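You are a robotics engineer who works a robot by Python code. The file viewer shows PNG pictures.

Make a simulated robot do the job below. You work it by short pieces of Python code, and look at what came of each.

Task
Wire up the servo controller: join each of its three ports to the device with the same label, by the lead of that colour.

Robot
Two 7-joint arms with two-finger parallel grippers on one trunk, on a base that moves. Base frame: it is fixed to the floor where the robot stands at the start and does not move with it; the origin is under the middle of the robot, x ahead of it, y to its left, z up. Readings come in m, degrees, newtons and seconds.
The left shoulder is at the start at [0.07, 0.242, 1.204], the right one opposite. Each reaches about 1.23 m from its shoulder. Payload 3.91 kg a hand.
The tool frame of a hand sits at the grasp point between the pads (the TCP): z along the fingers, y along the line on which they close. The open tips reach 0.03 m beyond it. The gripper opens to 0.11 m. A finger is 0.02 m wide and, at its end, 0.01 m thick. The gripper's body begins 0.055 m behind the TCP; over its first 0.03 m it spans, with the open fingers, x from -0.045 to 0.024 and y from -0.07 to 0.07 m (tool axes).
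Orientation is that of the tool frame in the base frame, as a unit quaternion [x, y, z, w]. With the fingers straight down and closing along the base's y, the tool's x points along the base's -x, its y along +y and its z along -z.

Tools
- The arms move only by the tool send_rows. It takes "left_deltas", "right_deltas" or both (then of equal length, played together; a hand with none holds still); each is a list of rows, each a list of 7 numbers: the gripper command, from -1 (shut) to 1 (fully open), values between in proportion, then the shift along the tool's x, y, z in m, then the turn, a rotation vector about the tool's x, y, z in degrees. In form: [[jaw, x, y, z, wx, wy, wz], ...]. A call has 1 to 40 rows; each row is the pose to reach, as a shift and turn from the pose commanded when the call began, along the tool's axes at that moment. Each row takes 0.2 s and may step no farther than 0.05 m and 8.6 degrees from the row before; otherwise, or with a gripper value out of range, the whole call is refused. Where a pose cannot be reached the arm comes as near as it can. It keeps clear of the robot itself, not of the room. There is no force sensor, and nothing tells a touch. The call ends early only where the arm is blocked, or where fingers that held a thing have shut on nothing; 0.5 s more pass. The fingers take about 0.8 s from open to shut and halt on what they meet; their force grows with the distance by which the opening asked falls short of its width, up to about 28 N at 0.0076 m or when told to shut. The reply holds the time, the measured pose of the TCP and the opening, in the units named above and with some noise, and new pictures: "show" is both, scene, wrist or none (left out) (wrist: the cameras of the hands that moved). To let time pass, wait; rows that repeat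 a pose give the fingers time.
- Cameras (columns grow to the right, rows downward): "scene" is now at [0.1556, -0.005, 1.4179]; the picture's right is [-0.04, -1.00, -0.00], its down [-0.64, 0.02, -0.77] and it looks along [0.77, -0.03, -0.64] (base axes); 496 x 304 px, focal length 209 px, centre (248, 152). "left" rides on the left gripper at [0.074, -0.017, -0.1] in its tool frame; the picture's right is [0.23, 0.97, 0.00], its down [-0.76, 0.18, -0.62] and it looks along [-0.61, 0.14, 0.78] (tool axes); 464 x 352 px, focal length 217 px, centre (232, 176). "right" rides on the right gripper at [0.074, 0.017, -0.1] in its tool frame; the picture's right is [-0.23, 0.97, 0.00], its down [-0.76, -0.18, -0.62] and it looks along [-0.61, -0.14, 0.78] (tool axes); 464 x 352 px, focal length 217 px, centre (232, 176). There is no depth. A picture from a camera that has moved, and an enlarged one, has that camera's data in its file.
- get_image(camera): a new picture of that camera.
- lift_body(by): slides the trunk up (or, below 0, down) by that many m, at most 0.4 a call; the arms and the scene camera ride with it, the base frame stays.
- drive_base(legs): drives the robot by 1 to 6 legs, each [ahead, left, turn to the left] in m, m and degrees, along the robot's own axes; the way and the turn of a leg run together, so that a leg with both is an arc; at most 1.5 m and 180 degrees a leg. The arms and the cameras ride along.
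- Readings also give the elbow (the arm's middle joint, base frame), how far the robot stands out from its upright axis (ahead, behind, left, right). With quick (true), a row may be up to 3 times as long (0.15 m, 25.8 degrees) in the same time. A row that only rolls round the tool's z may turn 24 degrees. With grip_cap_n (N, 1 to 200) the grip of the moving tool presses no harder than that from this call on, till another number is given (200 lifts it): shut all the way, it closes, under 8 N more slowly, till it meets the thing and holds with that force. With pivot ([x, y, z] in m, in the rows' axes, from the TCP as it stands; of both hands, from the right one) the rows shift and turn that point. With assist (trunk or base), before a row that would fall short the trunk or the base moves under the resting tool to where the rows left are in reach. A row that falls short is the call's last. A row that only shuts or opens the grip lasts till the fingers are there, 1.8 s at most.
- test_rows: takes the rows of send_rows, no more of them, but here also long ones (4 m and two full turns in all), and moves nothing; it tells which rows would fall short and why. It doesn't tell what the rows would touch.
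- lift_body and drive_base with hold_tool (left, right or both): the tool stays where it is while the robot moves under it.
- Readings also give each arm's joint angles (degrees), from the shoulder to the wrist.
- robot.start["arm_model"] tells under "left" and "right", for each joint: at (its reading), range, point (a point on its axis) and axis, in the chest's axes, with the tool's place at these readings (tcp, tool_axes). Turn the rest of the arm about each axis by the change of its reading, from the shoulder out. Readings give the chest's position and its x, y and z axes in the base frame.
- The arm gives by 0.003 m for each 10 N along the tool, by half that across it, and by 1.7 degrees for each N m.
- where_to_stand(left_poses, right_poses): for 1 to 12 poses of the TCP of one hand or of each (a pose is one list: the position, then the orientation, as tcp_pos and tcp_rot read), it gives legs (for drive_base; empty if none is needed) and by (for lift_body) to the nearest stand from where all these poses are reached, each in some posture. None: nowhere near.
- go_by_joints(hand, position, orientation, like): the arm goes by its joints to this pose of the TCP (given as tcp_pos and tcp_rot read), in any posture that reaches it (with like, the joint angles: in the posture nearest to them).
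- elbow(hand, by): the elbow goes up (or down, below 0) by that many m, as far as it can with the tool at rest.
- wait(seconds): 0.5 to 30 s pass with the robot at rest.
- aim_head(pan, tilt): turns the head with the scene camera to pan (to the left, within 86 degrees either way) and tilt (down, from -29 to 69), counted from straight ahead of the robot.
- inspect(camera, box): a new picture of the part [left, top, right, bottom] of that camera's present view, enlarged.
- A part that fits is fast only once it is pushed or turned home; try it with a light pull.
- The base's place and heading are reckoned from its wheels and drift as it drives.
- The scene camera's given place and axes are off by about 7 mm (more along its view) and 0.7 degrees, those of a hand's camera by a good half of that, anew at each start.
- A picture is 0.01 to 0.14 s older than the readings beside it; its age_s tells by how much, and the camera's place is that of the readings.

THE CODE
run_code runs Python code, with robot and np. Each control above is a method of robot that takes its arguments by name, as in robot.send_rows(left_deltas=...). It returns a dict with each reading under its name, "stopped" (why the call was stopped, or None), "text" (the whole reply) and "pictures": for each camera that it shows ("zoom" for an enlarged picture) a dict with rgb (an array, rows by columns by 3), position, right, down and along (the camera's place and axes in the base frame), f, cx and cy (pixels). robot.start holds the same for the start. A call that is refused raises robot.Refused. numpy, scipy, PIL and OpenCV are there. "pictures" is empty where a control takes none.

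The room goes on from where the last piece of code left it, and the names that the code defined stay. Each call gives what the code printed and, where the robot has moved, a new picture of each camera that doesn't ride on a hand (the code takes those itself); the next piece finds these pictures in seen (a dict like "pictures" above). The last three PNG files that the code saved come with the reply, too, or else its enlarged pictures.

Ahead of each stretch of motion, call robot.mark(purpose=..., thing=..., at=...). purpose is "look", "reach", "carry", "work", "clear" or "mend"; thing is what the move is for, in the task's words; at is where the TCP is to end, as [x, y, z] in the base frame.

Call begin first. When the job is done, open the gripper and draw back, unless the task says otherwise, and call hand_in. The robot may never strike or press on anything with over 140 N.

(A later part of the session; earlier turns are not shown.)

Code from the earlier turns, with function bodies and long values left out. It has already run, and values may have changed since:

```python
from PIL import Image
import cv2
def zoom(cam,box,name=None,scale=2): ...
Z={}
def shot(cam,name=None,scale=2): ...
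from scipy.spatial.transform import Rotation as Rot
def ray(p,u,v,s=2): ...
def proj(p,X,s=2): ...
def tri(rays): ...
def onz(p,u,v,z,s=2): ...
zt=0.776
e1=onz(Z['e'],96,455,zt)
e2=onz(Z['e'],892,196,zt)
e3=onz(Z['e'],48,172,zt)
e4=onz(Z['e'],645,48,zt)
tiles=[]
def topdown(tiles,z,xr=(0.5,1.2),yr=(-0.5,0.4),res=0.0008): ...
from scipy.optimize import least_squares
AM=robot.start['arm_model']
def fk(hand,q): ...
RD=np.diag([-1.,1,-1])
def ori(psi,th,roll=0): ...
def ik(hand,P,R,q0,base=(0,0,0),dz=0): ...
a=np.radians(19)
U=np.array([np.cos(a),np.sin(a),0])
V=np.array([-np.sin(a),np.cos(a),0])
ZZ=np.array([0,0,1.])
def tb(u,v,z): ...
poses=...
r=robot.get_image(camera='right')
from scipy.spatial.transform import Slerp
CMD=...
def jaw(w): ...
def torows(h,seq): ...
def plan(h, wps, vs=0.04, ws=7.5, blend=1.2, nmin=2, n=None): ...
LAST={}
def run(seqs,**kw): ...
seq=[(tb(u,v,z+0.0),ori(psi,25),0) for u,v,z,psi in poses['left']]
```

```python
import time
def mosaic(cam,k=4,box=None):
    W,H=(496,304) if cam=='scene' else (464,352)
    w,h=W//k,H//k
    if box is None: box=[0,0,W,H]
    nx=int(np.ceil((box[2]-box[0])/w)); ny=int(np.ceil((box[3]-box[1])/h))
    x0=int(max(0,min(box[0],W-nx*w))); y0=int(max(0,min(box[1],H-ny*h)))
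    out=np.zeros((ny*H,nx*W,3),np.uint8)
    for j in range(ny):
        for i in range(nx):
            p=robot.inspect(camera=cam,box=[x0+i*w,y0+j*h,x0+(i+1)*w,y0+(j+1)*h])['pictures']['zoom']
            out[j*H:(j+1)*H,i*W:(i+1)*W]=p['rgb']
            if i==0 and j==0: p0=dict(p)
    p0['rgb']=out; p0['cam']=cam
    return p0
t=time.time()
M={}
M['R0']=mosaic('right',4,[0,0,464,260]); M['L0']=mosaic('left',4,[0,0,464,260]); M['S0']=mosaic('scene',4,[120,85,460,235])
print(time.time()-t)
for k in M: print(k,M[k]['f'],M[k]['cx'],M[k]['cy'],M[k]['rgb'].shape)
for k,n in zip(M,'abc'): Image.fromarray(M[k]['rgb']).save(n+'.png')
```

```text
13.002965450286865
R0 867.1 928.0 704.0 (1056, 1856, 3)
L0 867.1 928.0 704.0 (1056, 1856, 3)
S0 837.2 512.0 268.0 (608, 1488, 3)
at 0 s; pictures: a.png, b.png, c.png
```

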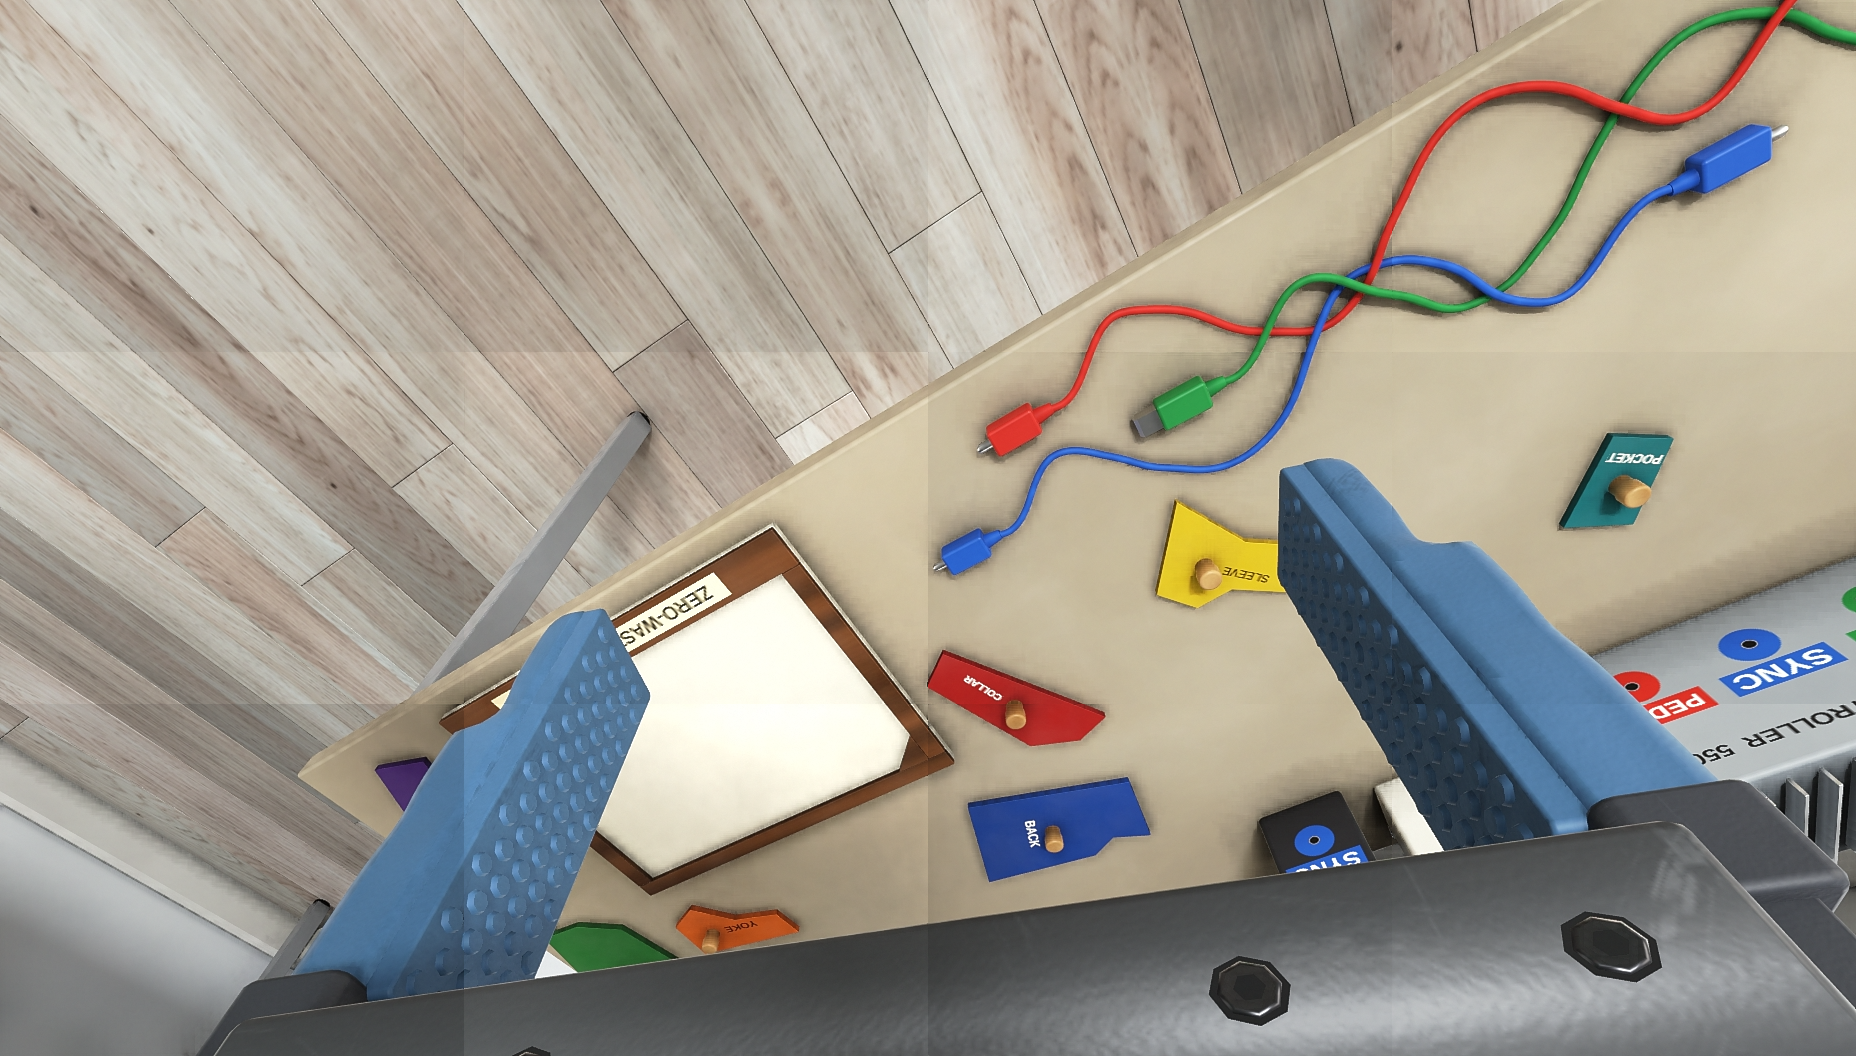

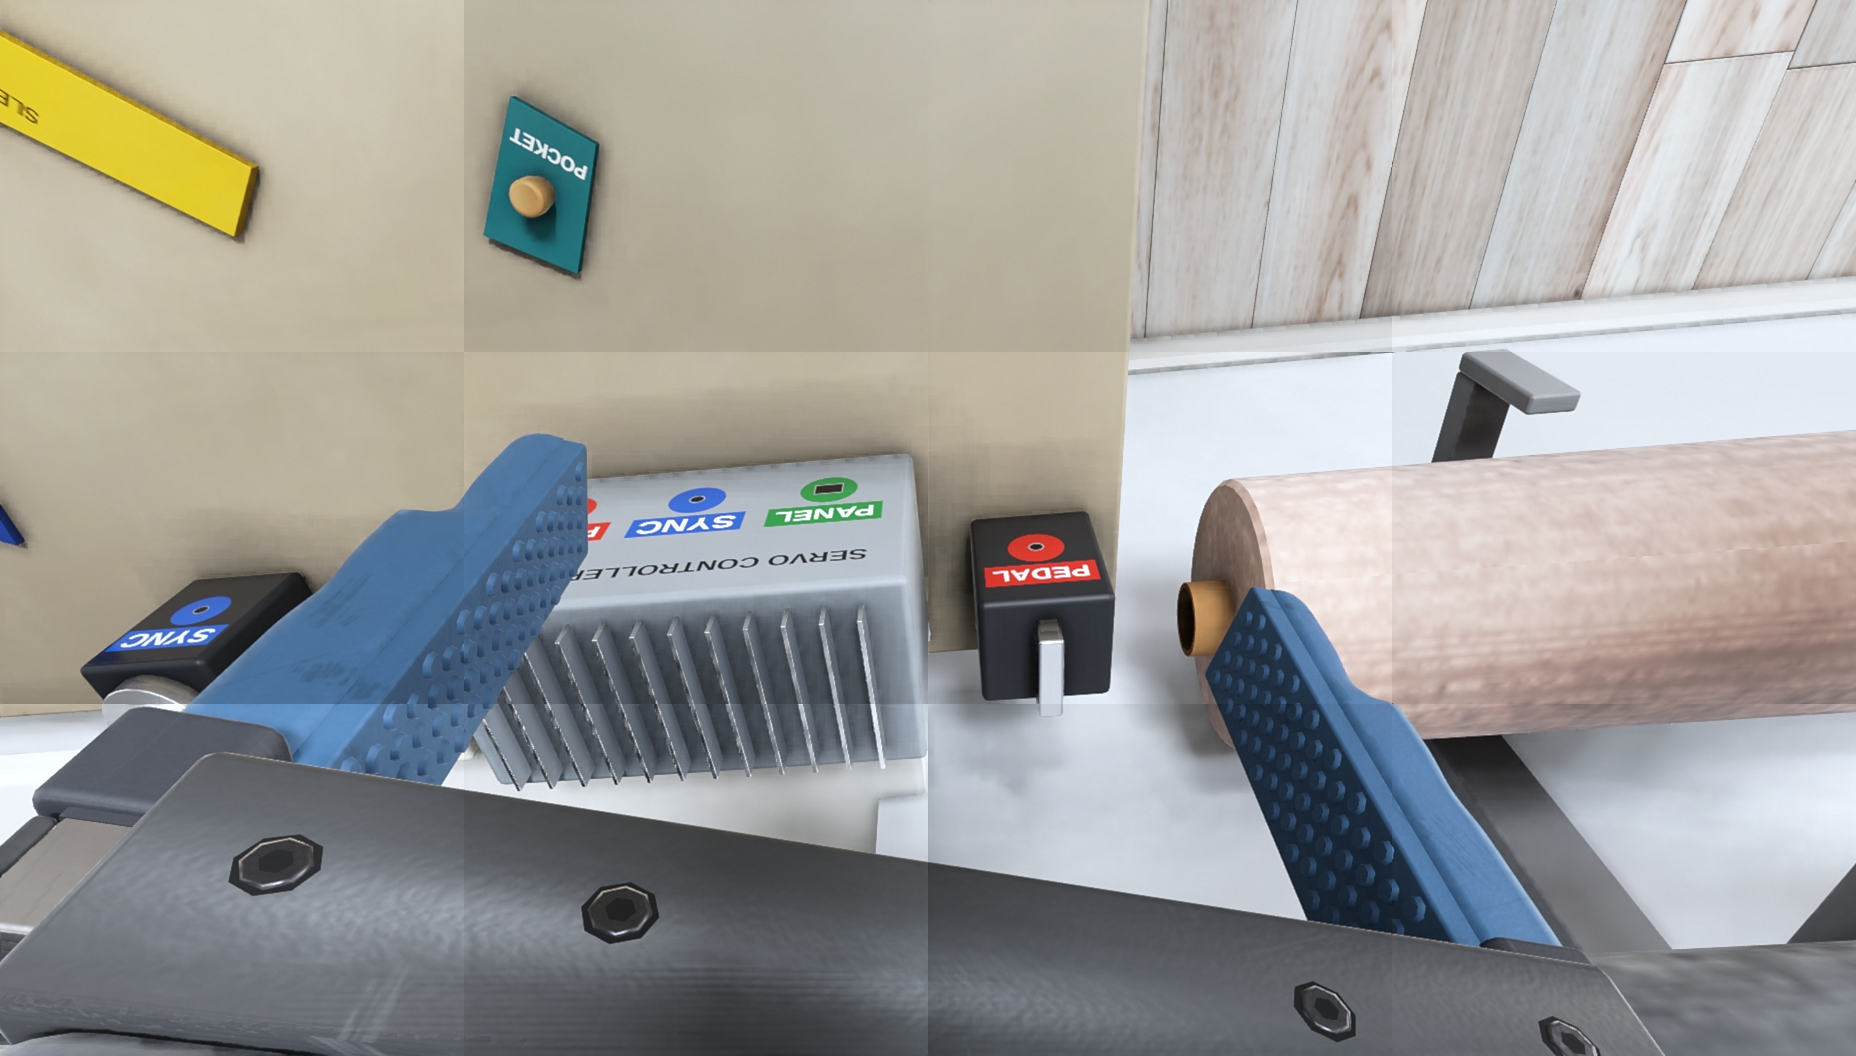

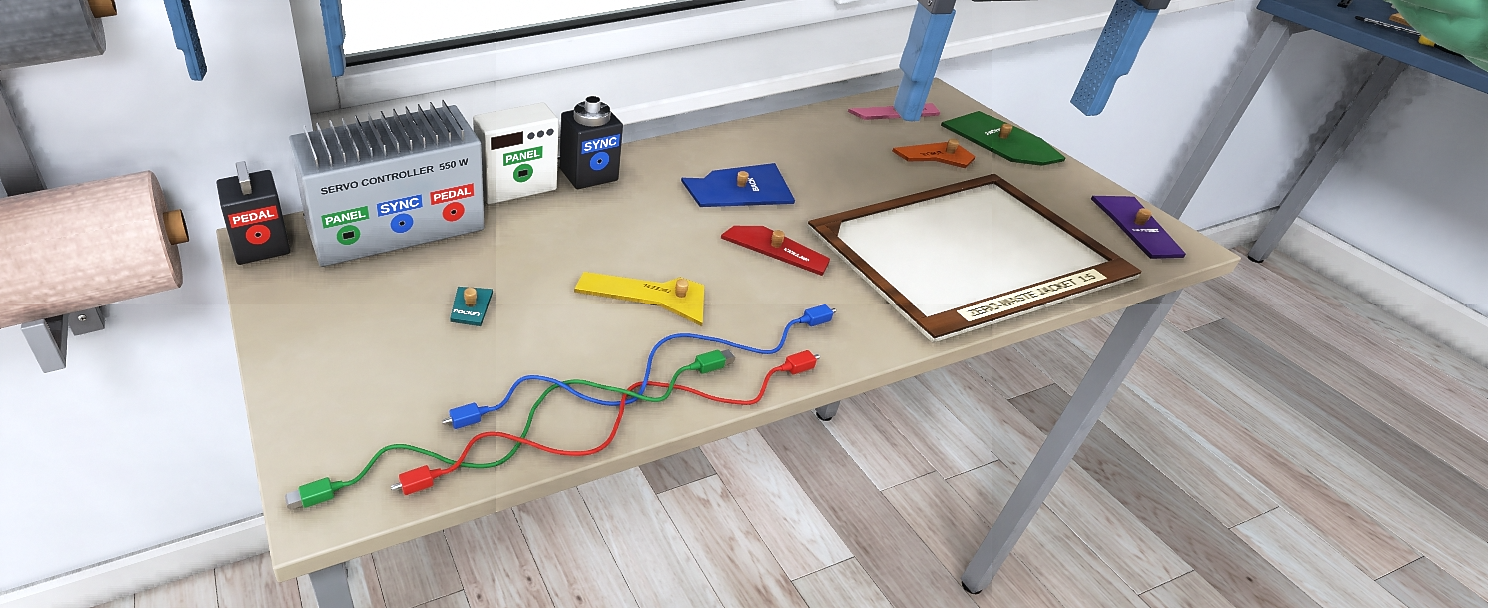

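```python
TH=25
G=onz(Z['b'],528,314,0.786); print(G)
Rg=ori(-71,TH)
Pg=G-0.021*Rg[:,2]
Ppre=Pg-0.075*Rg[:,2]
robot.mark(purpose='reach',thing='right plug of the green PANEL lead',at=Pg.tolist())
s=plan('right',[(Ppre,Rg,jaw(0.046))])
r=run({'right':s})
M['R1']=mosaic('right',4,[0,0,464,260]); Image.fromarray(M['R1']['rgb']).save('a.png')
print(r['text'])
```

```text
[ 0.7566 -0.2323  0.786 ]
right rows 12 t 3.8 pos [ 0.7413 -0.1916  0.8743] err mm [-2.0864  2.384   1.2945] deg [-0.01  0.04 -0.  ] w 0.0452 q [76.9, 40.7, -90.2, 109.1, -119.0, 104.1, -41.2]
time: 3.8
left_tcp_pos: [0.8383, 0.1816, 1.1136]
left_tcp_rot: [0.0, 1.0, 0.001, -0.002]
left_width: 0.1102
left_joint angles: [96.4, 40.1, -87.4, 93.9, -85.1, 96.2, -125.9]
left_elbow: [0.5048, 0.5628, 1.2565]
right_tcp_pos: [0.7413, -0.1916, 0.8743]
right_tcp_rot: [0.567, 0.795, -0.126, 0.176]
right_width: 0.0452
right_joint angles: [76.9, 40.7, -90.2, 109.1, -119.0, 104.1, -41.2]
right_elbow: [0.4923, -0.5681, 1.1053]
right joints allow a turn about the tool's z of: [220.0, -130.0]
trunk travel left (down, up): [-0.649, 0.291]
robot x, y, heading: [-0.0043, -0.0031, 0.1]
stands out: [0.898, 0.27, 0.648, 0.644]
chest position: [0.0137, -0.0005, 1.2026]
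chest axes: [[0.9999, 0.0, -0.0107], [0.0, 1.0, -0.0002], [0.0107, 0.0002, 0.9999]]
head pan, tilt: [-2.0, 39.2]
at 4 s; pictures: scene, a.png
```

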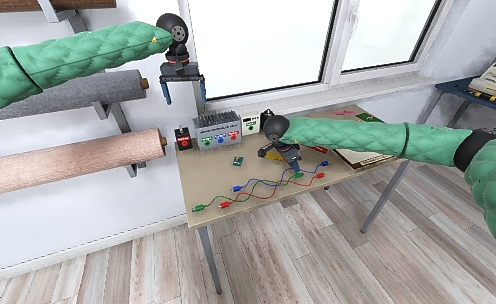

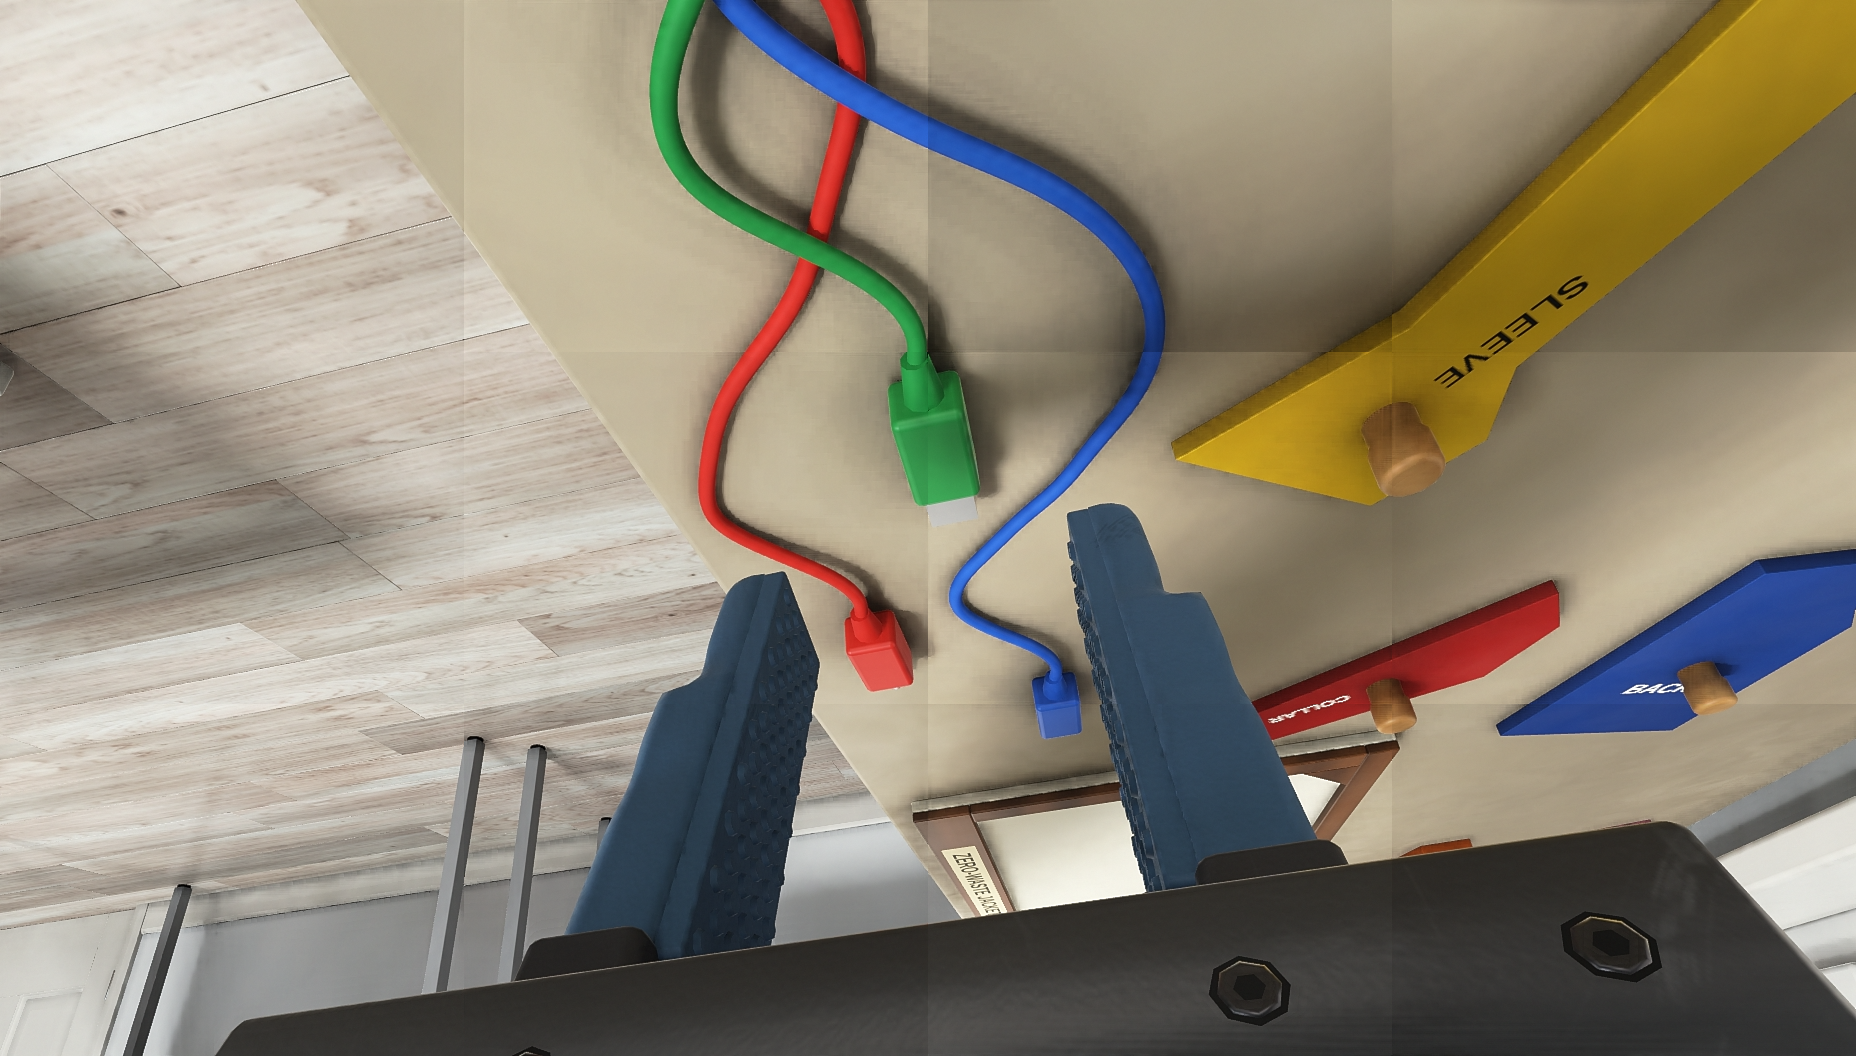

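```python
def cammat(p):
    Rm=np.array([p['right'],p['down'],p['along']]).T
    return np.array(p['position']),Rot.from_matrix(Rm).as_matrix()
def tcp(r,h): return np.array(r[h+'_tcp_pos']),Rot.from_quat(r[h+'_tcp_rot']).as_matrix()
for k,rr,h in (('R0',robot.start,'right'),('R1',r,'right'),('L0',robot.start,'left')):
    c,Rc=cammat(M[k]); P,R=tcp(rr,h); print(k,R.T@(c-P),(R.T@Rc).T.ravel())
M['L1']=mosaic('left',4,[0,0,464,260]); M['S1']=mosaic('scene',4,[120,85,460,235])
c,Rc=cammat(M['L1']); P,R=tcp(r,'left'); print(R.T@(c-P),(R.T@Rc).T.ravel())
print(cammat(M['L0']),cammat(M['L1'])); print(cammat(M['S0']),cammat(M['S1']))
def g(im): return cv2.cvtColor(im,cv2.COLOR_RGB2GRAY).astype(np.float32)
for (x,y) in [(540,180),(1035,550),(180,620),(1700,100)]:
    print(cv2.phaseCorrelate(g(M['L0']['rgb'][y-80:y+80,x-80:x+80]),g(M['L1']['rgb'][y-80:y+80,x-80:x+80]),cv2.createHanningWindow((160,160),cv2.CV_32F)))
X=np.array([0.955,0.269,0.818]); print(proj(M['L1'],X,1)-proj(M['L0'],X,1))
Image.fromarray(M['S1']['rgb']).save('a.png')
Z['g1']=zoom('right',[195,80,273,139],'b.png'); Z['sg1']=zoom('scene',[260,140,340,189],'c.png')
```

```text
R0 [ 0.0749  0.0159 -0.1012] [-0.2269  0.9739 -0.0026 -0.7617 -0.1792 -0.6226 -0.6068 -0.1393  0.7825]
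R1 [ 0.0724  0.0177 -0.1008] [-0.2276  0.9738 -0.0002 -0.7617 -0.1781 -0.623  -0.6067 -0.1417  0.7822]
L0 [ 0.0754 -0.0161 -0.1008] [ 0.2278  0.9737  0.0033 -0.7598  0.1798 -0.6248 -0.609   0.1399  0.7807]
[ 0.0748 -0.0146 -0.1004] [ 0.2275  0.9738  0.002  -0.7597  0.1788 -0.6252 -0.6092  0.1407  0.7805]
(array([0.7645, 0.1648, 1.2155]), array([[-0.2278,  0.7622,  0.6059],
       [ 0.9737,  0.1786,  0.1414],
       [-0.0004,  0.6222, -0.7829]])) (array([0.7639, 0.1668, 1.2143]), array([[-0.2275,  0.7622,  0.606 ],
       [ 0.9738,  0.1775,  0.1422],
       [ 0.0008,  0.6225, -0.7826]]))
(array([ 0.1556, -0.005 ,  1.4179]), array([[-0.0353, -0.6385,  0.7688],
       [-0.9994,  0.0233, -0.0266],
       [-0.0009, -0.7693, -0.6389]])) (array([ 0.157 , -0.003 ,  1.4171]), array([[-0.0353, -0.6393,  0.7682],
       [-0.9994,  0.0222, -0.0275],
       [ 0.0005, -0.7687, -0.6397]]))
((-3.5387369554223085, 1.0036491176245619), 0.9731406411528587)
((-2.974070120656407, 0.9786222925518047), 0.9424608916044235)
((-3.311958456139223, 1.0658459414292594), 0.9918154161423445)
((-1.5271453646607824, 1.027646292020421), 0.8684489995241165)
[-4.6839  0.892 ]
at 4 s; pictures: a.png, b.png, c.png
```

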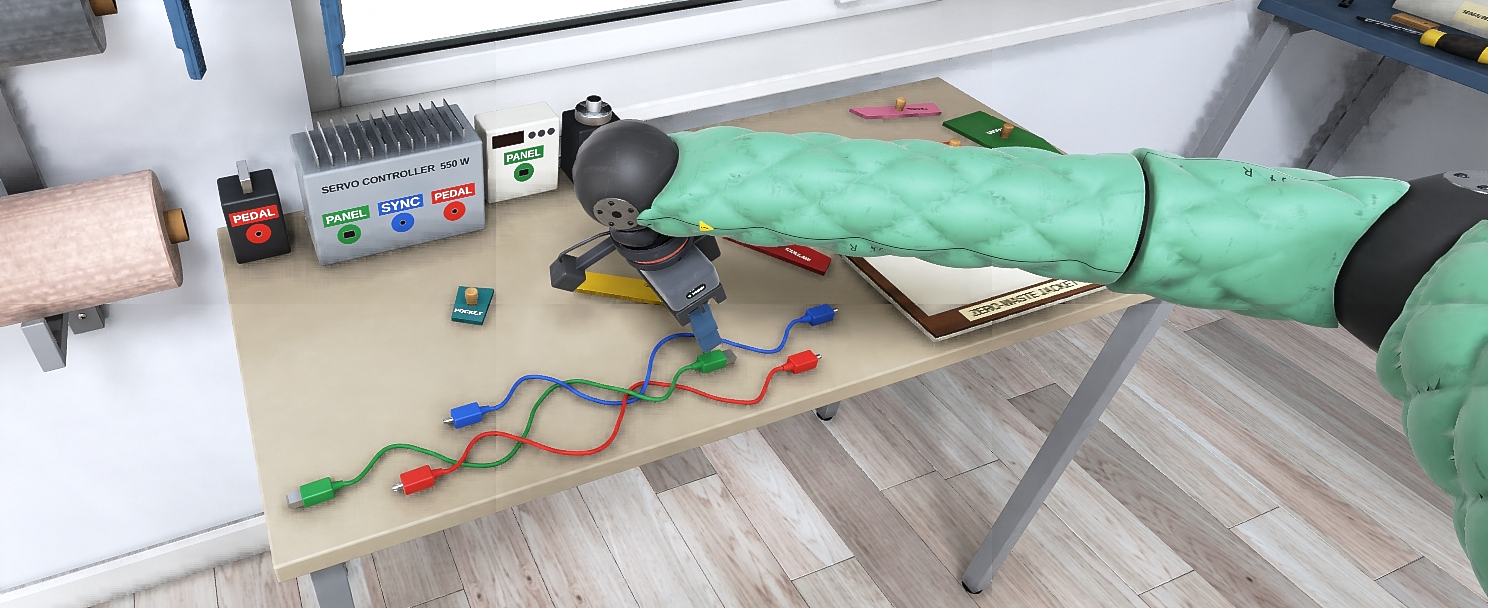

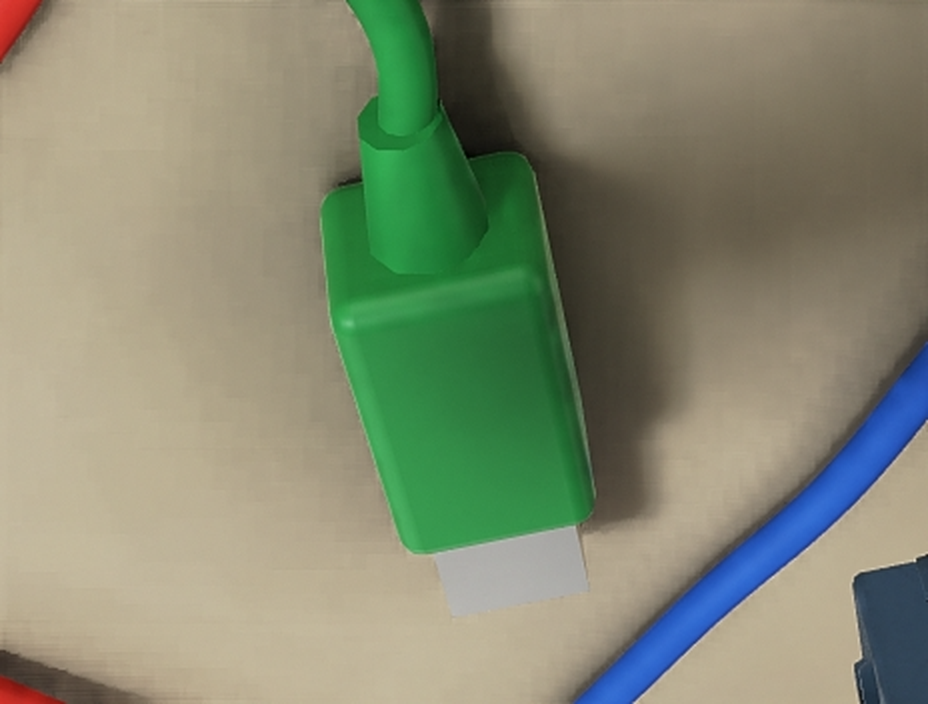

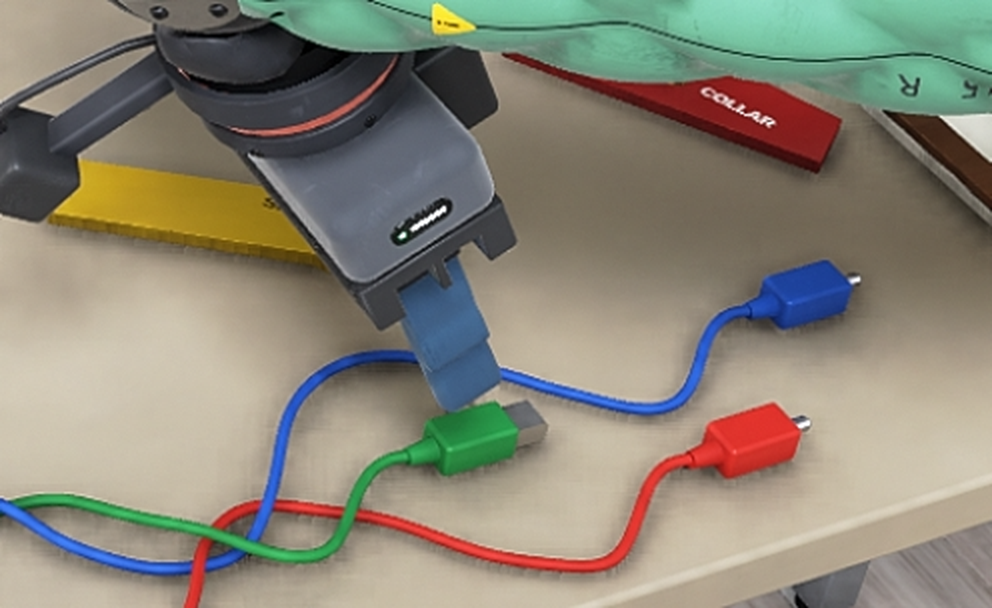

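```python
def orth(A):
    u,_,vt=np.linalg.svd(A); return u@vt
MOUNT={'right':(np.array([0.074,0.017,-0.1003]),orth(np.array([[-0.2274,0.9738,0],[-0.7612,-0.1778,-0.6237],[-0.6074,-0.1418,0.7817]]).T)),
       'left':(np.array([0.074,-0.017,-0.1003]),orth(np.array([[0.2274,0.9738,0],[-0.7612,0.1778,-0.6237],[-0.6074,0.1418,0.7817]]).T))}
def tcp_of(p,h=None):
    h=h or p['cam']; c,Rc=cammat(p); t,Rm=MOUNT[h]; R=Rc@Rm.T; return c-R@t,R
CAL={c:np.zeros(6) for c in ('scene','left','right')}; DV={}
def cpose(p,cal=None,dv=None):
    c,Rc=cammat(p); cal=CAL[p['cam']] if cal is None else cal
    c=c+Rc@cal[:3]; Rc=Rc@Rot.from_rotvec(cal[3:]).as_matrix()
    if dv is None: dv=DV.get(p.get('key'))
    if dv is not None: c=c+dv[:3]; Rc=Rot.from_rotvec(dv[3:]).as_matrix()@Rc
    return c,Rc
def cp(p):
    if isinstance(p,str): M[p]['key']=p; p=M[p]
    c,Rc=cpose(p); q=dict(p); q.update(position=c,right=Rc[:,0],down=Rc[:,1],along=Rc[:,2]); return q
def toolcam(p,cal=None):
    if isinstance(p,str): p=M[p]
    t,Rm=MOUNT[p['cam']]; cal=CAL[p['cam']] if cal is None else cal
    c=t+Rm@cal[:3]; Rc=Rm@Rot.from_rotvec(cal[3:]).as_matrix()
    q=dict(p); q.update(position=c,right=Rc[:,0],down=Rc[:,1],along=Rc[:,2]); return q
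def patch(p,X,e1,e2,w,h,res):
    nx,ny=int(round(w/res)),int(round(h/res))
    A,B=np.meshgrid(np.arange(-nx,nx+1)*res,np.arange(-ny,ny+1)*res)
    uv=proj(p,X+A[...,None]*e1+B[...,None]*e2,1).astype(np.float32)-0.5
    return cv2.remap(p['rgb'],uv[...,0],uv[...,1],cv2.INTER_CUBIC)
OBS={}
def ob(n,**kw): OBS.setdefault(n,{}).update({k:np.array(v,float) for k,v in kw.items()})
ob('dPED',S0=(258,235),L0=(1036,547)); ob('cPAN',S0=(348,235),L0=(829,488)); ob('cSYN',S0=(402,223),L0=(697,499),R0=(1748,644))
ob('cPED',S0=(453.5,211.5),R0=(1631,687)); ob('dSYN',S0=(599,161),L0=(200,609),R0=(1314,840))
ob('POCKET',S0=(466.5,312),L0=(548,153),R0=(1634,459)); ob('SLEEVE',S0=(657,288),R0=(1246,575),R1=(1507,336))
ob('COLLAR',S0=(794,251),R0=(983,687),R1=(1308,710)); ob('ycorner',S0=(702,319),R0=(1177,502),R1=(1175,459))
ob('bcorner',S0=(694,203),R0=(1129,780),R1=(1500,734),L0=(21,543)); ob('ccorner',S0=(722,235),R0=(1105,715),R1=(1558,596))
ob('tray',S0=(934,336),R0=(772,528),R1=(914,817)); ob('tray2',S0=(809,220),R0=(954,762),R1=(1399,741))
# fingertip corners: (view, x sign, y sign, opening, pixel)
FING=[('R1',1,-1,0.0455,(783,571)),('R1',-1,-1,0.0455,(820,661)),('R1',1,1,0.0455,(1067,513)),('R0',1,-1,0.11,(603,609)),('R0',-1,-1,0.11,(650,693)),('R0',1,1,0.11,(1280,469)),('R0',-1,1,0.11,(1279,575)),
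      ('L0',1,-1,0.11,(586,445)),('L0',-1,-1,0.11,(587,552)),('L0',1,1,0.11,(1254,587)),('L0',-1,1,0.11,(1206,671))]
for k,sx,sy,w,uv in FING: print(k,uv,proj(toolcam(k),[sx*0.01,sy*w/2,0.03],1).round(1))
PT={}; SIG={}; FG=np.array([0.01,0.03,0.0])
def pj(c,Rc,p,X):
    d=(X-c)@Rc; return d[...,:2]/d[...,2:]*p['f']+np.array([p['cx'],p['cy']])
def ba(verbose=True):
    global FG
    names=[n for n in OBS if len(OBS[n])>1]; views=sorted({k for n in names for k in OBS[n]}); cams=list(CAL)
    for n in names:
        if n not in PT: PT[n]=tri([ray(cp(k),*uv,1) for k,uv in OBS[n].items()])[0]
    x0=np.r_[np.concatenate([CAL[c] for c in cams]),FG,np.concatenate([DV.get(v,np.zeros(6)) for v in views]),np.concatenate([PT[n] for n in names])]
    CM={v:cammat(M[v]) for v in views}
    idx={v:[i for i,n in enumerate(names) if v in OBS[n]] for v in views}
    uvs={v:np.array([OBS[names[i]][v] for i in idx[v]]) for v in views}; sg={v:np.array([SIG.get(names[i],1.5) for i in idx[v]])[:,None] for v in views}
    def unpack(x): return dict(zip(cams,x[:18].reshape(3,6))),x[18:21],x[21:21+6*len(views)].reshape(-1,6),x[21+6*len(views):].reshape(-1,3)
    def f(x,rep=False):
        cal,fg,dv,X=unpack(x); res=[]
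        RC={c:Rot.from_rotvec(cal[c][3:]).as_matrix() for c in cams}; RV=Rot.from_rotvec(dv[:,3:]).as_matrix()
        for j,v in enumerate(views):
            c,Rc=CM[v]; cm=M[v]['cam']
            e=pj(c+Rc@cal[cm][:3]+dv[j,:3],RV[j]@Rc@RC[cm],M[v],X[idx[v]])-uvs[v]; res.append((e/sg[v]).ravel())
            if rep: print(v,'dv',(dv[j,:3]*1e3).round(2),np.degrees(dv[j,3:]).round(3),{names[i]:round(float(np.linalg.norm(ee)),1) for i,ee in zip(idx[v],e)})
        fe=[]
        for k,sx,sy,w,uv in FING:
            cm=M[k]['cam']; t,Rm=MOUNT[cm]
            fe.append(pj(t+Rm@cal[cm][:3],Rm@RC[cm],M[k],np.array([sx*fg[0],sy*(w/2+fg[2]),fg[1]]))-uv)
        if rep: print('fing',np.round(fe,1).tolist())
        res.append(np.ravel(fe)/2)
        for c in cams:
            s=(0.007,0.012) if c=='scene' else (0.004,0.007); res+= [cal[c][:3]/s[0],cal[c][3:]/s[1]]
        res+=[(fg-[0.01,0.03,0])/[0.001,0.0005,0.001],dv[:,:3].ravel()/0.0005,dv[:,3:].ravel()/0.0005]
        return np.concatenate(res)
    s=least_squares(f,x0,x_scale=1e-3,loss='soft_l1',f_scale=2)
    cal,FG,dv,X=unpack(s.x); CAL.update(cal); DV.update(dict(zip(views,dv))); PT.update(dict(zip(names,X)))
    if verbose:
        f(s.x,True); sd=np.sqrt(np.diag(np.linalg.inv(s.jac.T@s.jac))); sc,_,_,sX=unpack(sd)
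        for c in cams: print(c,(CAL[c][:3]*1e3).round(1),np.degrees(CAL[c][3:]).round(2),'+-',(sc[c][:3]*1e3).round(1),np.degrees(sc[c][3:]).round(2))
        print('FG',FG)
        for n,x,sx in zip(names,X,sX): print(n,x,'uv',round(x@U,4),round(x@V,4),'+-',(sx*1e3).round(1))
ba()
```

```text
R1 (783, 571) [784.9 553. ]
R1 (820, 661) [820.7 647.9]
R1 (1067, 513) [1052.9  495.9]
R0 (603, 609) [608.8 590.5]
R0 (650, 693) [656.8 679.9]
R0 (1280, 469) [1258.3  452.2]
R0 (1279, 575) [1257.9  562.4]
L0 (586, 445) [597.7 452.2]
L0 (587, 552) [598.1 562.4]
L0 (1254, 587) [1247.2  590.5]
L0 (1206, 671) [1199.2  679.9]
L0 dv [-0.06 -0.23 -0.08] [-0.002  0.005 -0.018] {'dPED': 0.8, 'cPAN': 0.2, 'cSYN': 1.1, 'dSYN': 3.1, 'POCKET': 5.2, 'bcorner': 87.7}
R0 dv [-0.06 -0.13  0.3 ] [-0.008 -0.006  0.011] {'cSYN': 1.7, 'cPED': 0.6, 'dSYN': 1.9, 'POCKET': 11.6, 'SLEEVE': 0.7, 'COLLAR': 2.0, 'ycorner': 1.5, 'bcorner': 28.4, 'ccorner': 2.0, 'tray': 2.4, 'tray2': 1.2}
R1 dv [ 0.1   0.44 -0.14] [0.007 0.004 0.006] {'SLEEVE': 0.6, 'COLLAR': 0.7, 'ycorner': 0.6, 'bcorner': 131.1, 'ccorner': 0.9, 'tray': 1.9, 'tray2': 0.5}
S0 dv [ 0.03 -0.05 -0.06] [ 0.001 -0.002 -0.002] {'dPED': 2.1, 'cPAN': 0.4, 'cSYN': 1.6, 'cPED': 1.3, 'dSYN': 17.7, 'POCKET': 8.1, 'SLEEVE': 11.8, 'COLLAR': 3.7, 'ycorner': 10.8, 'bcorner': 29.4, 'ccorner': 10.3, 'tray': 4.3, 'tray2': 7.5}
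fing [[0.3, -1.3], [-3.2, -0.1], [4.5, 0.5], [1.4, -4.5], [0.0, -2.2], [-0.0, 3.9], [-3.0, 3.7], [-4.3, 4.5], [3.4, 2.9], [-2.1, -14.6], [7.4, -0.6]]
scene [13.2  5.5 42.8] [1.13 0.22 2.15] +- [7.8 6.1 5.1] [0.38 0.46 0.26]
left [24.3 15.8  5.2] [ 5.26 -8.22 -0.01] +- [1.5 1.5 1.5] [0.56 0.53 0.2 ]
right [-2.1 -3.   1.5] [-0.12  0.46 -0.73] +- [0.7 0.5 1.3] [0.15 0.24 0.18]
FG [0.0096 0.0297 0.0013]
dPED [0.9241 0.2199 0.8625] uv 0.9453 -0.093 +- [3.6 2.5 5.6]
cPAN [0.9154 0.1258 0.8609] uv 0.9065 -0.1791 +- [3.2 2.1 4.7]
cSYN [0.9321 0.0668 0.861 ] uv 0.9031 -0.2403 +- [2.9 2.1 3.4]
cPED [0.9555 0.0132 0.8577] uv 0.9077 -0.2986 +- [3.9 2.6 4.1]
dSYN [ 1.0243 -0.1737  0.8843] uv 0.9119 -0.4977 +- [4.2 2.2 3.8]
POCKET [ 0.8123 -0.0051  0.8294] uv 0.7664 -0.2693 +- [2.8 2.1 3.4]
SLEEVE [ 0.8736 -0.1929  0.7898] uv 0.7632 -0.4668 +- [1.8 1.7 1.9]
COLLAR [ 0.9279 -0.3707  0.7898] uv 0.7567 -0.6527 +- [1.4 2.3 1.7]
ycorner [ 0.8152 -0.2332  0.7889] uv 0.6948 -0.4859 +- [1.1 1.7 1.8]
bcorner [ 0.9879 -0.301   0.8339] uv 0.836 -0.6062 +- [ 5.3 18.7  9. ]
ccorner [ 0.9716 -0.2896  0.7896] uv 0.8244 -0.5901 +- [2.  2.2 1.8]
tray [ 0.7794 -0.4733  0.7916] uv 0.5829 -0.7012 +- [1.1 2.2 1.7]
tray2 [ 0.9919 -0.4046  0.7895] uv 0.8061 -0.7055 +- [1.8 2.7 1.9]
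at 4 s; pictures: none, as the robot has not moved
```

```python
del OBS['bcorner']
ob('bcorner',S0=(694,203),R0=(1129,780),R1=(1765,573),L0=(21,543)); ob('bcorner2',S0=(794,200),R0=(968,804),R1=(1500,734))
PT.clear(); DV.clear(); FG=np.array([0.01,0.03,0.0])
for c in CAL: CAL[c]=np.zeros(6)
ba()
```

```text
L0 dv [-0.07 -0.16 -0.02] [-0.002  0.004 -0.013] {'dPED': 0.4, 'cPAN': 0.1, 'cSYN': 0.2, 'dSYN': 0.5, 'POCKET': 2.1, 'bcorner': 71.9}
R0 dv [ 0.01 -0.08  0.22] [-0.007 -0.007  0.007] {'cSYN': 0.3, 'cPED': 0.3, 'dSYN': 1.6, 'POCKET': 3.5, 'SLEEVE': 0.7, 'COLLAR': 0.9, 'ycorner': 0.4, 'ccorner': 1.5, 'tray': 1.0, 'tray2': 1.3, 'bcorner': 4.5, 'bcorner2': 1.6}
R1 dv [ 0.03  0.26 -0.15] [0.007 0.004 0.005] {'SLEEVE': 0.4, 'COLLAR': 0.2, 'ycorner': 0.5, 'ccorner': 1.0, 'tray': 0.7, 'tray2': 0.4, 'bcorner': 2.6, 'bcorner2': 1.2}
S0 dv [ 0.02 -0.02 -0.05] [ 0.001 -0.001 -0.001] {'dPED': 1.0, 'cPAN': 0.1, 'cSYN': 0.3, 'cPED': 0.6, 'dSYN': 5.0, 'POCKET': 2.5, 'SLEEVE': 3.5, 'COLLAR': 2.2, 'ycorner': 4.6, 'ccorner': 3.9, 'tray': 2.3, 'tray2': 2.8, 'bcorner': 2.9, 'bcorner2': 2.2}
fing [[0.4, -0.8], [-2.5, 0.0], [2.5, 0.3], [0.9, -3.1], [-0.0, -1.4], [0.3, 2.3], [-2.0, 2.2], [-1.6, 2.3], [1.6, 1.3], [-1.5, -5.0], [2.8, 0.2]]
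scene [ 3.3  4.8 14.9] [0.65 0.17 1.16] +- [5.3 5.4 3.2] [0.32 0.31 0.22]
left [7.3 5.4 1.7] [ 1.5  -2.43  0.24] +- [0.5 0.9 1.2] [0.33 0.18 0.17]
right [-1.  -3.2  2.8] [-0.14  0.06 -0.57] +- [0.6 0.5 1.2] [0.14 0.19 0.14]
FG [0.0095 0.0298 0.001 ]
dPED [0.9493 0.2514 0.8322] uv 0.9794 -0.0713 +- [3.4 1.7 5.4]
cPAN [0.94   0.1482 0.8336] uv 0.9371 -0.1659 +- [2.7 1.  4.5]
cSYN [0.9589 0.0874 0.8337] uv 0.9351 -0.2295 +- [2.  1.1 2.7]
cPED [0.9799 0.0283 0.833 ] uv 0.9357 -0.2923 +- [3.4 2.2 3.6]
dSYN [ 1.0712 -0.1615  0.8419] uv 0.9602 -0.5015 +- [2.3 1.8 2. ]
POCKET [0.8355 0.0128 0.8002] uv 0.7942 -0.2599 +- [1.6 1.2 2.4]
SLEEVE [ 0.8748 -0.1957  0.788 ] uv 0.7634 -0.4698 +- [1.6 1.4 1.7]
COLLAR [ 0.9271 -0.3731  0.7889] uv 0.7551 -0.6546 +- [1.3 2.  1.6]
ycorner [ 0.8157 -0.2356  0.7874] uv 0.6945 -0.4883 +- [1.  1.5 1.6]
ccorner [ 0.9718 -0.293   0.7883] uv 0.8235 -0.5934 +- [1.8 1.8 1.6]
tray [ 0.7783 -0.4757  0.7907] uv 0.581 -0.7031 +- [1.  1.9 1.5]
tray2 [ 0.9913 -0.4081  0.7884] uv 0.8044 -0.7086 +- [1.7 2.3 1.7]
bcorner [ 1.0449 -0.2833  0.785 ] uv 0.8958 -0.6081 +- [3.  2.2 2. ]
bcorner2 [ 1.0407 -0.4059  0.7869] uv 0.8518 -0.7225 +- [2.  2.3 1.8]
at 4 s; pictures: none, as the robot has not moved
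```

```python
del OBS['bcorner']['L0']
ob('bcorner3',S0=(681,179),R0=(1151,834),L0=(21,543))
PT.clear(); DV.clear()
for c in CAL: CAL[c]=np.zeros(6)
ba(False)
PDEF={}
def match(n,k,ref=None,search=0.004,res=0.0002,minc=0.6,store=True):
    ref0,e1,e2,w,h=PDEF[n]; ref=ref or ref0
    nrm=np.cross(e1,e2); o,d=ray(cp(ref),*OBS[n][ref],1); X=o+d*((PT[n]-o)@nrm)/(d@nrm)
    T=patch(cp(ref),X,e1,e2,w,h,res); I=patch(cp(k),X,e1,e2,w+search,h+search,res)
    c=cv2.matchTemplate(cv2.GaussianBlur(I,(0,0),1),cv2.GaussianBlur(T,(0,0),1),cv2.TM_CCOEFF_NORMED)
    j,i=np.unravel_index(c.argmax(),c.shape); m=c.max()
    if m<minc or i in(0,c.shape[1]-1) or j in(0,c.shape[0]-1): return None,round(float(m),2)
    di=0.5*(c[j,i-1]-c[j,i+1])/(c[j,i-1]-2*m+c[j,i+1]); dj=0.5*(c[j-1,i]-c[j+1,i])/(c[j-1,i]-2*m+c[j+1,i])
    off=np.array([i+di-(c.shape[1]-1)/2,j+dj-(c.shape[0]-1)/2])*res
    uv=proj(cp(k),X+off[0]*e1+off[1]*e2,1)
    if store: OBS[n][k]=uv
    return (off*1e3).round(2),round(float(m),2)
def hd(a): return np.array([np.cos(np.radians(a)),np.sin(np.radians(a)),0])
PDEF['POCKET']=('L0',hd(-102),hd(-192),0.018,0.006); PDEF['SLEEVE']=('R1',hd(-112),hd(-202),0.017,0.006); PDEF['COLLAR']=('R0',hd(-133),hd(-223),0.017,0.006)
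for n,ks in dict(POCKET=['S0','S1','R0','L1'],SLEEVE=['S0','R0'],COLLAR=['S0','S1','R1']).items():
    for k in ks: print(n,k,match(n,k,search=0.006))
for n,ref,ks in [('dPED','L0',['S0','S1','L1']),('cPAN','L0',['S0','S1','L1']),('cSYN','R0',['S0','S1','L0','L1']),('dSYN','R0',['S0','L0','L1'])]:
    PDEF[n]=(ref,-V,-ZZ,0.016,0.016)
    for k in ks: print(n,k,match(n,k))
for n in PDEF: SIG[n]=0.4
ba()
Image.fromarray(np.vstack([patch(cp(PDEF[n][0]),PT[n],PDEF[n][1],PDEF[n][2],0.025,0.012,0.0002) for n in PDEF])).save('a.png')
```

```text
POCKET S0 (array([1.25, 1.1 ]), 0.83)
POCKET S1 (array([1.3 , 1.12]), 0.83)
POCKET R0 (array([0.07, 0.19]), 0.97)
POCKET L1 (array([-1.47,  0.46]), 0.99)
SLEEVE S0 (None, 0.53)
SLEEVE R0 (array([-0.21, -0.47]), 0.86)
COLLAR S0 (array([2.33, 3.02]), 0.85)
COLLAR S1 (array([2.26, 2.89]), 0.84)
COLLAR R1 (array([-0.17,  1.46]), 0.96)
dPED S0 (array([ 0.23, -0.16]), 0.98)
dPED S1 (array([ 0.26, -0.11]), 0.98)
dPED L1 (array([-0.92, -0.21]), 1.0)
cPAN S0 (array([0.75, 1.83]), 0.97)
cPAN S1 (array([0.8 , 1.89]), 0.97)
cPAN L1 (array([-1.17, -0.18]), 1.0)
cSYN S0 (array([0.79, 0.87]), 0.96)
cSYN S1 (array([0.79, 0.93]), 0.97)
cSYN L0 (array([-0.05, -0.46]), 0.96)
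cSYN L1 (array([-1.38, -0.54]), 0.97)
dSYN S0 (array([1.28, 1.84]), 0.97)
dSYN L0 (array([-1.62, -1.15]), 0.97)
dSYN L1 (array([-3.19, -0.7 ]), 0.96)
L0 dv [ 0.05  0.38 -0.27] [ 0.014  0.002 -0.003] {'dPED': 0.1, 'cPAN': 0.0, 'cSYN': 0.0, 'dSYN': 0.1, 'POCKET': 0.1, 'bcorner3': 0.5}
L1 dv [-0.03 -0.53  0.38] [-0.017 -0.002  0.004] {'dPED': 0.1, 'cPAN': 0.0, 'cSYN': 0.0, 'dSYN': 0.1, 'POCKET': 0.2}
R0 dv [-0.03  0.08  0.04] [ 0.001 -0.001  0.003] {'cSYN': 0.0, 'cPED': 0.2, 'dSYN': 0.1, 'POCKET': 0.1, 'SLEEVE': 0.1, 'COLLAR': 0.2, 'ycorner': 0.5, 'ccorner': 1.8, 'tray': 0.4, 'tray2': 0.7, 'bcorner': 1.4, 'bcorner2': 2.1, 'bcorner3': 1.0}
R1 dv [ 0.02  0.01 -0.12] [ 0.001  0.003 -0.001] {'SLEEVE': 0.0, 'COLLAR': 0.0, 'ycorner': 0.4, 'ccorner': 0.8, 'tray': 0.1, 'tray2': 0.8, 'bcorner': 0.3, 'bcorner2': 0.6}
S0 dv [-0.05 -0.01 -0.  ] [ 0.002  0.001 -0.003] {'dPED': 0.1, 'cPAN': 0.0, 'cSYN': 0.1, 'cPED': 0.5, 'dSYN': 0.2, 'POCKET': 0.1, 'SLEEVE': 0.2, 'COLLAR': 0.3, 'ycorner': 3.4, 'ccorner': 0.8, 'tray': 0.8, 'tray2': 2.6, 'bcorner': 6.0, 'bcorner2': 1.1, 'bcorner3': 0.4}
S1 dv [ 0.04  0.03 -0.  ] [-0.001 -0.001  0.002] {'dPED': 0.1, 'cPAN': 0.0, 'cSYN': 0.0, 'POCKET': 0.1, 'COLLAR': 0.1}
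fing [[0.7, -0.0], [-1.7, 0.6], [0.6, -0.1], [0.4, -1.1], [-0.0, 0.1], [0.5, 0.3], [-1.0, 0.4], [0.1, -0.2], [0.7, -1.0], [-1.2, -0.3], [0.7, 1.5]]
scene [-2.4  2.7 -0.4] [0.39 0.21 0.69] +- [2.7 3.5 2.1] [0.22 0.16 0.11]
left [0.7 0.9 2.2] [-0.03 -0.18  0.01] +- [0.5 0.7 0.9] [0.22 0.17 0.1 ]
right [-0.2 -3.3  4.2] [-0.07 -0.23 -0.33] +- [0.3 0.5 0.9] [0.12 0.1  0.08]
FG [0.0094 0.0299 0.0007]
dPED [0.961  0.2669 0.8188] uv 0.9956 -0.0605 +- [1.8 1.4 2.3]
cPAN [0.9536 0.1592 0.818 ] uv 0.9534 -0.1599 +- [1.6 0.9 2. ]
cSYN [0.9736 0.0971 0.8188] uv 0.9522 -0.2252 +- [1.6 0.8 1.8]
cPED [0.9939 0.0353 0.8193] uv 0.9513 -0.2902 +- [3.1 2.  3.1]
dSYN [ 1.0977 -0.1574  0.8201] uv 0.9867 -0.5062 +- [2.2 0.8 1.8]
POCKET [0.8471 0.0203 0.7856] uv 0.8076 -0.2566 +- [1.2 0.7 1.7]
SLEEVE [ 0.8751 -0.1977  0.7873] uv 0.7631 -0.4718 +- [1.  0.7 1. ]
COLLAR [ 0.9256 -0.3755  0.7877] uv 0.7529 -0.6564 +- [0.8 1.  1. ]
ycorner [ 0.8157 -0.2369  0.7869] uv 0.6941 -0.4895 +- [0.9 1.  1.2]
ccorner [ 0.971  -0.2951  0.7879] uv 0.822 -0.5951 +- [1.6 1.3 1.3]
tray [ 0.777  -0.4771  0.7898] uv 0.5794 -0.7041 +- [0.9 1.4 1.4]
tray2 [ 0.9898 -0.4101  0.788 ] uv 0.8023 -0.71 +- [1.5 1.6 1.4]
bcorner [ 1.0386 -0.2833  0.7874] uv 0.8898 -0.606 +- [2.  1.4 1.4]
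bcorner2 [ 1.039  -0.4079  0.7867] uv 0.8496 -0.724 +- [1.8 1.7 1.5]
bcorner3 [ 1.1031 -0.2717  0.7849] uv 0.9545 -0.616 +- [2.8 1.4 2.5]
at 4 s; pictures: a.png
```

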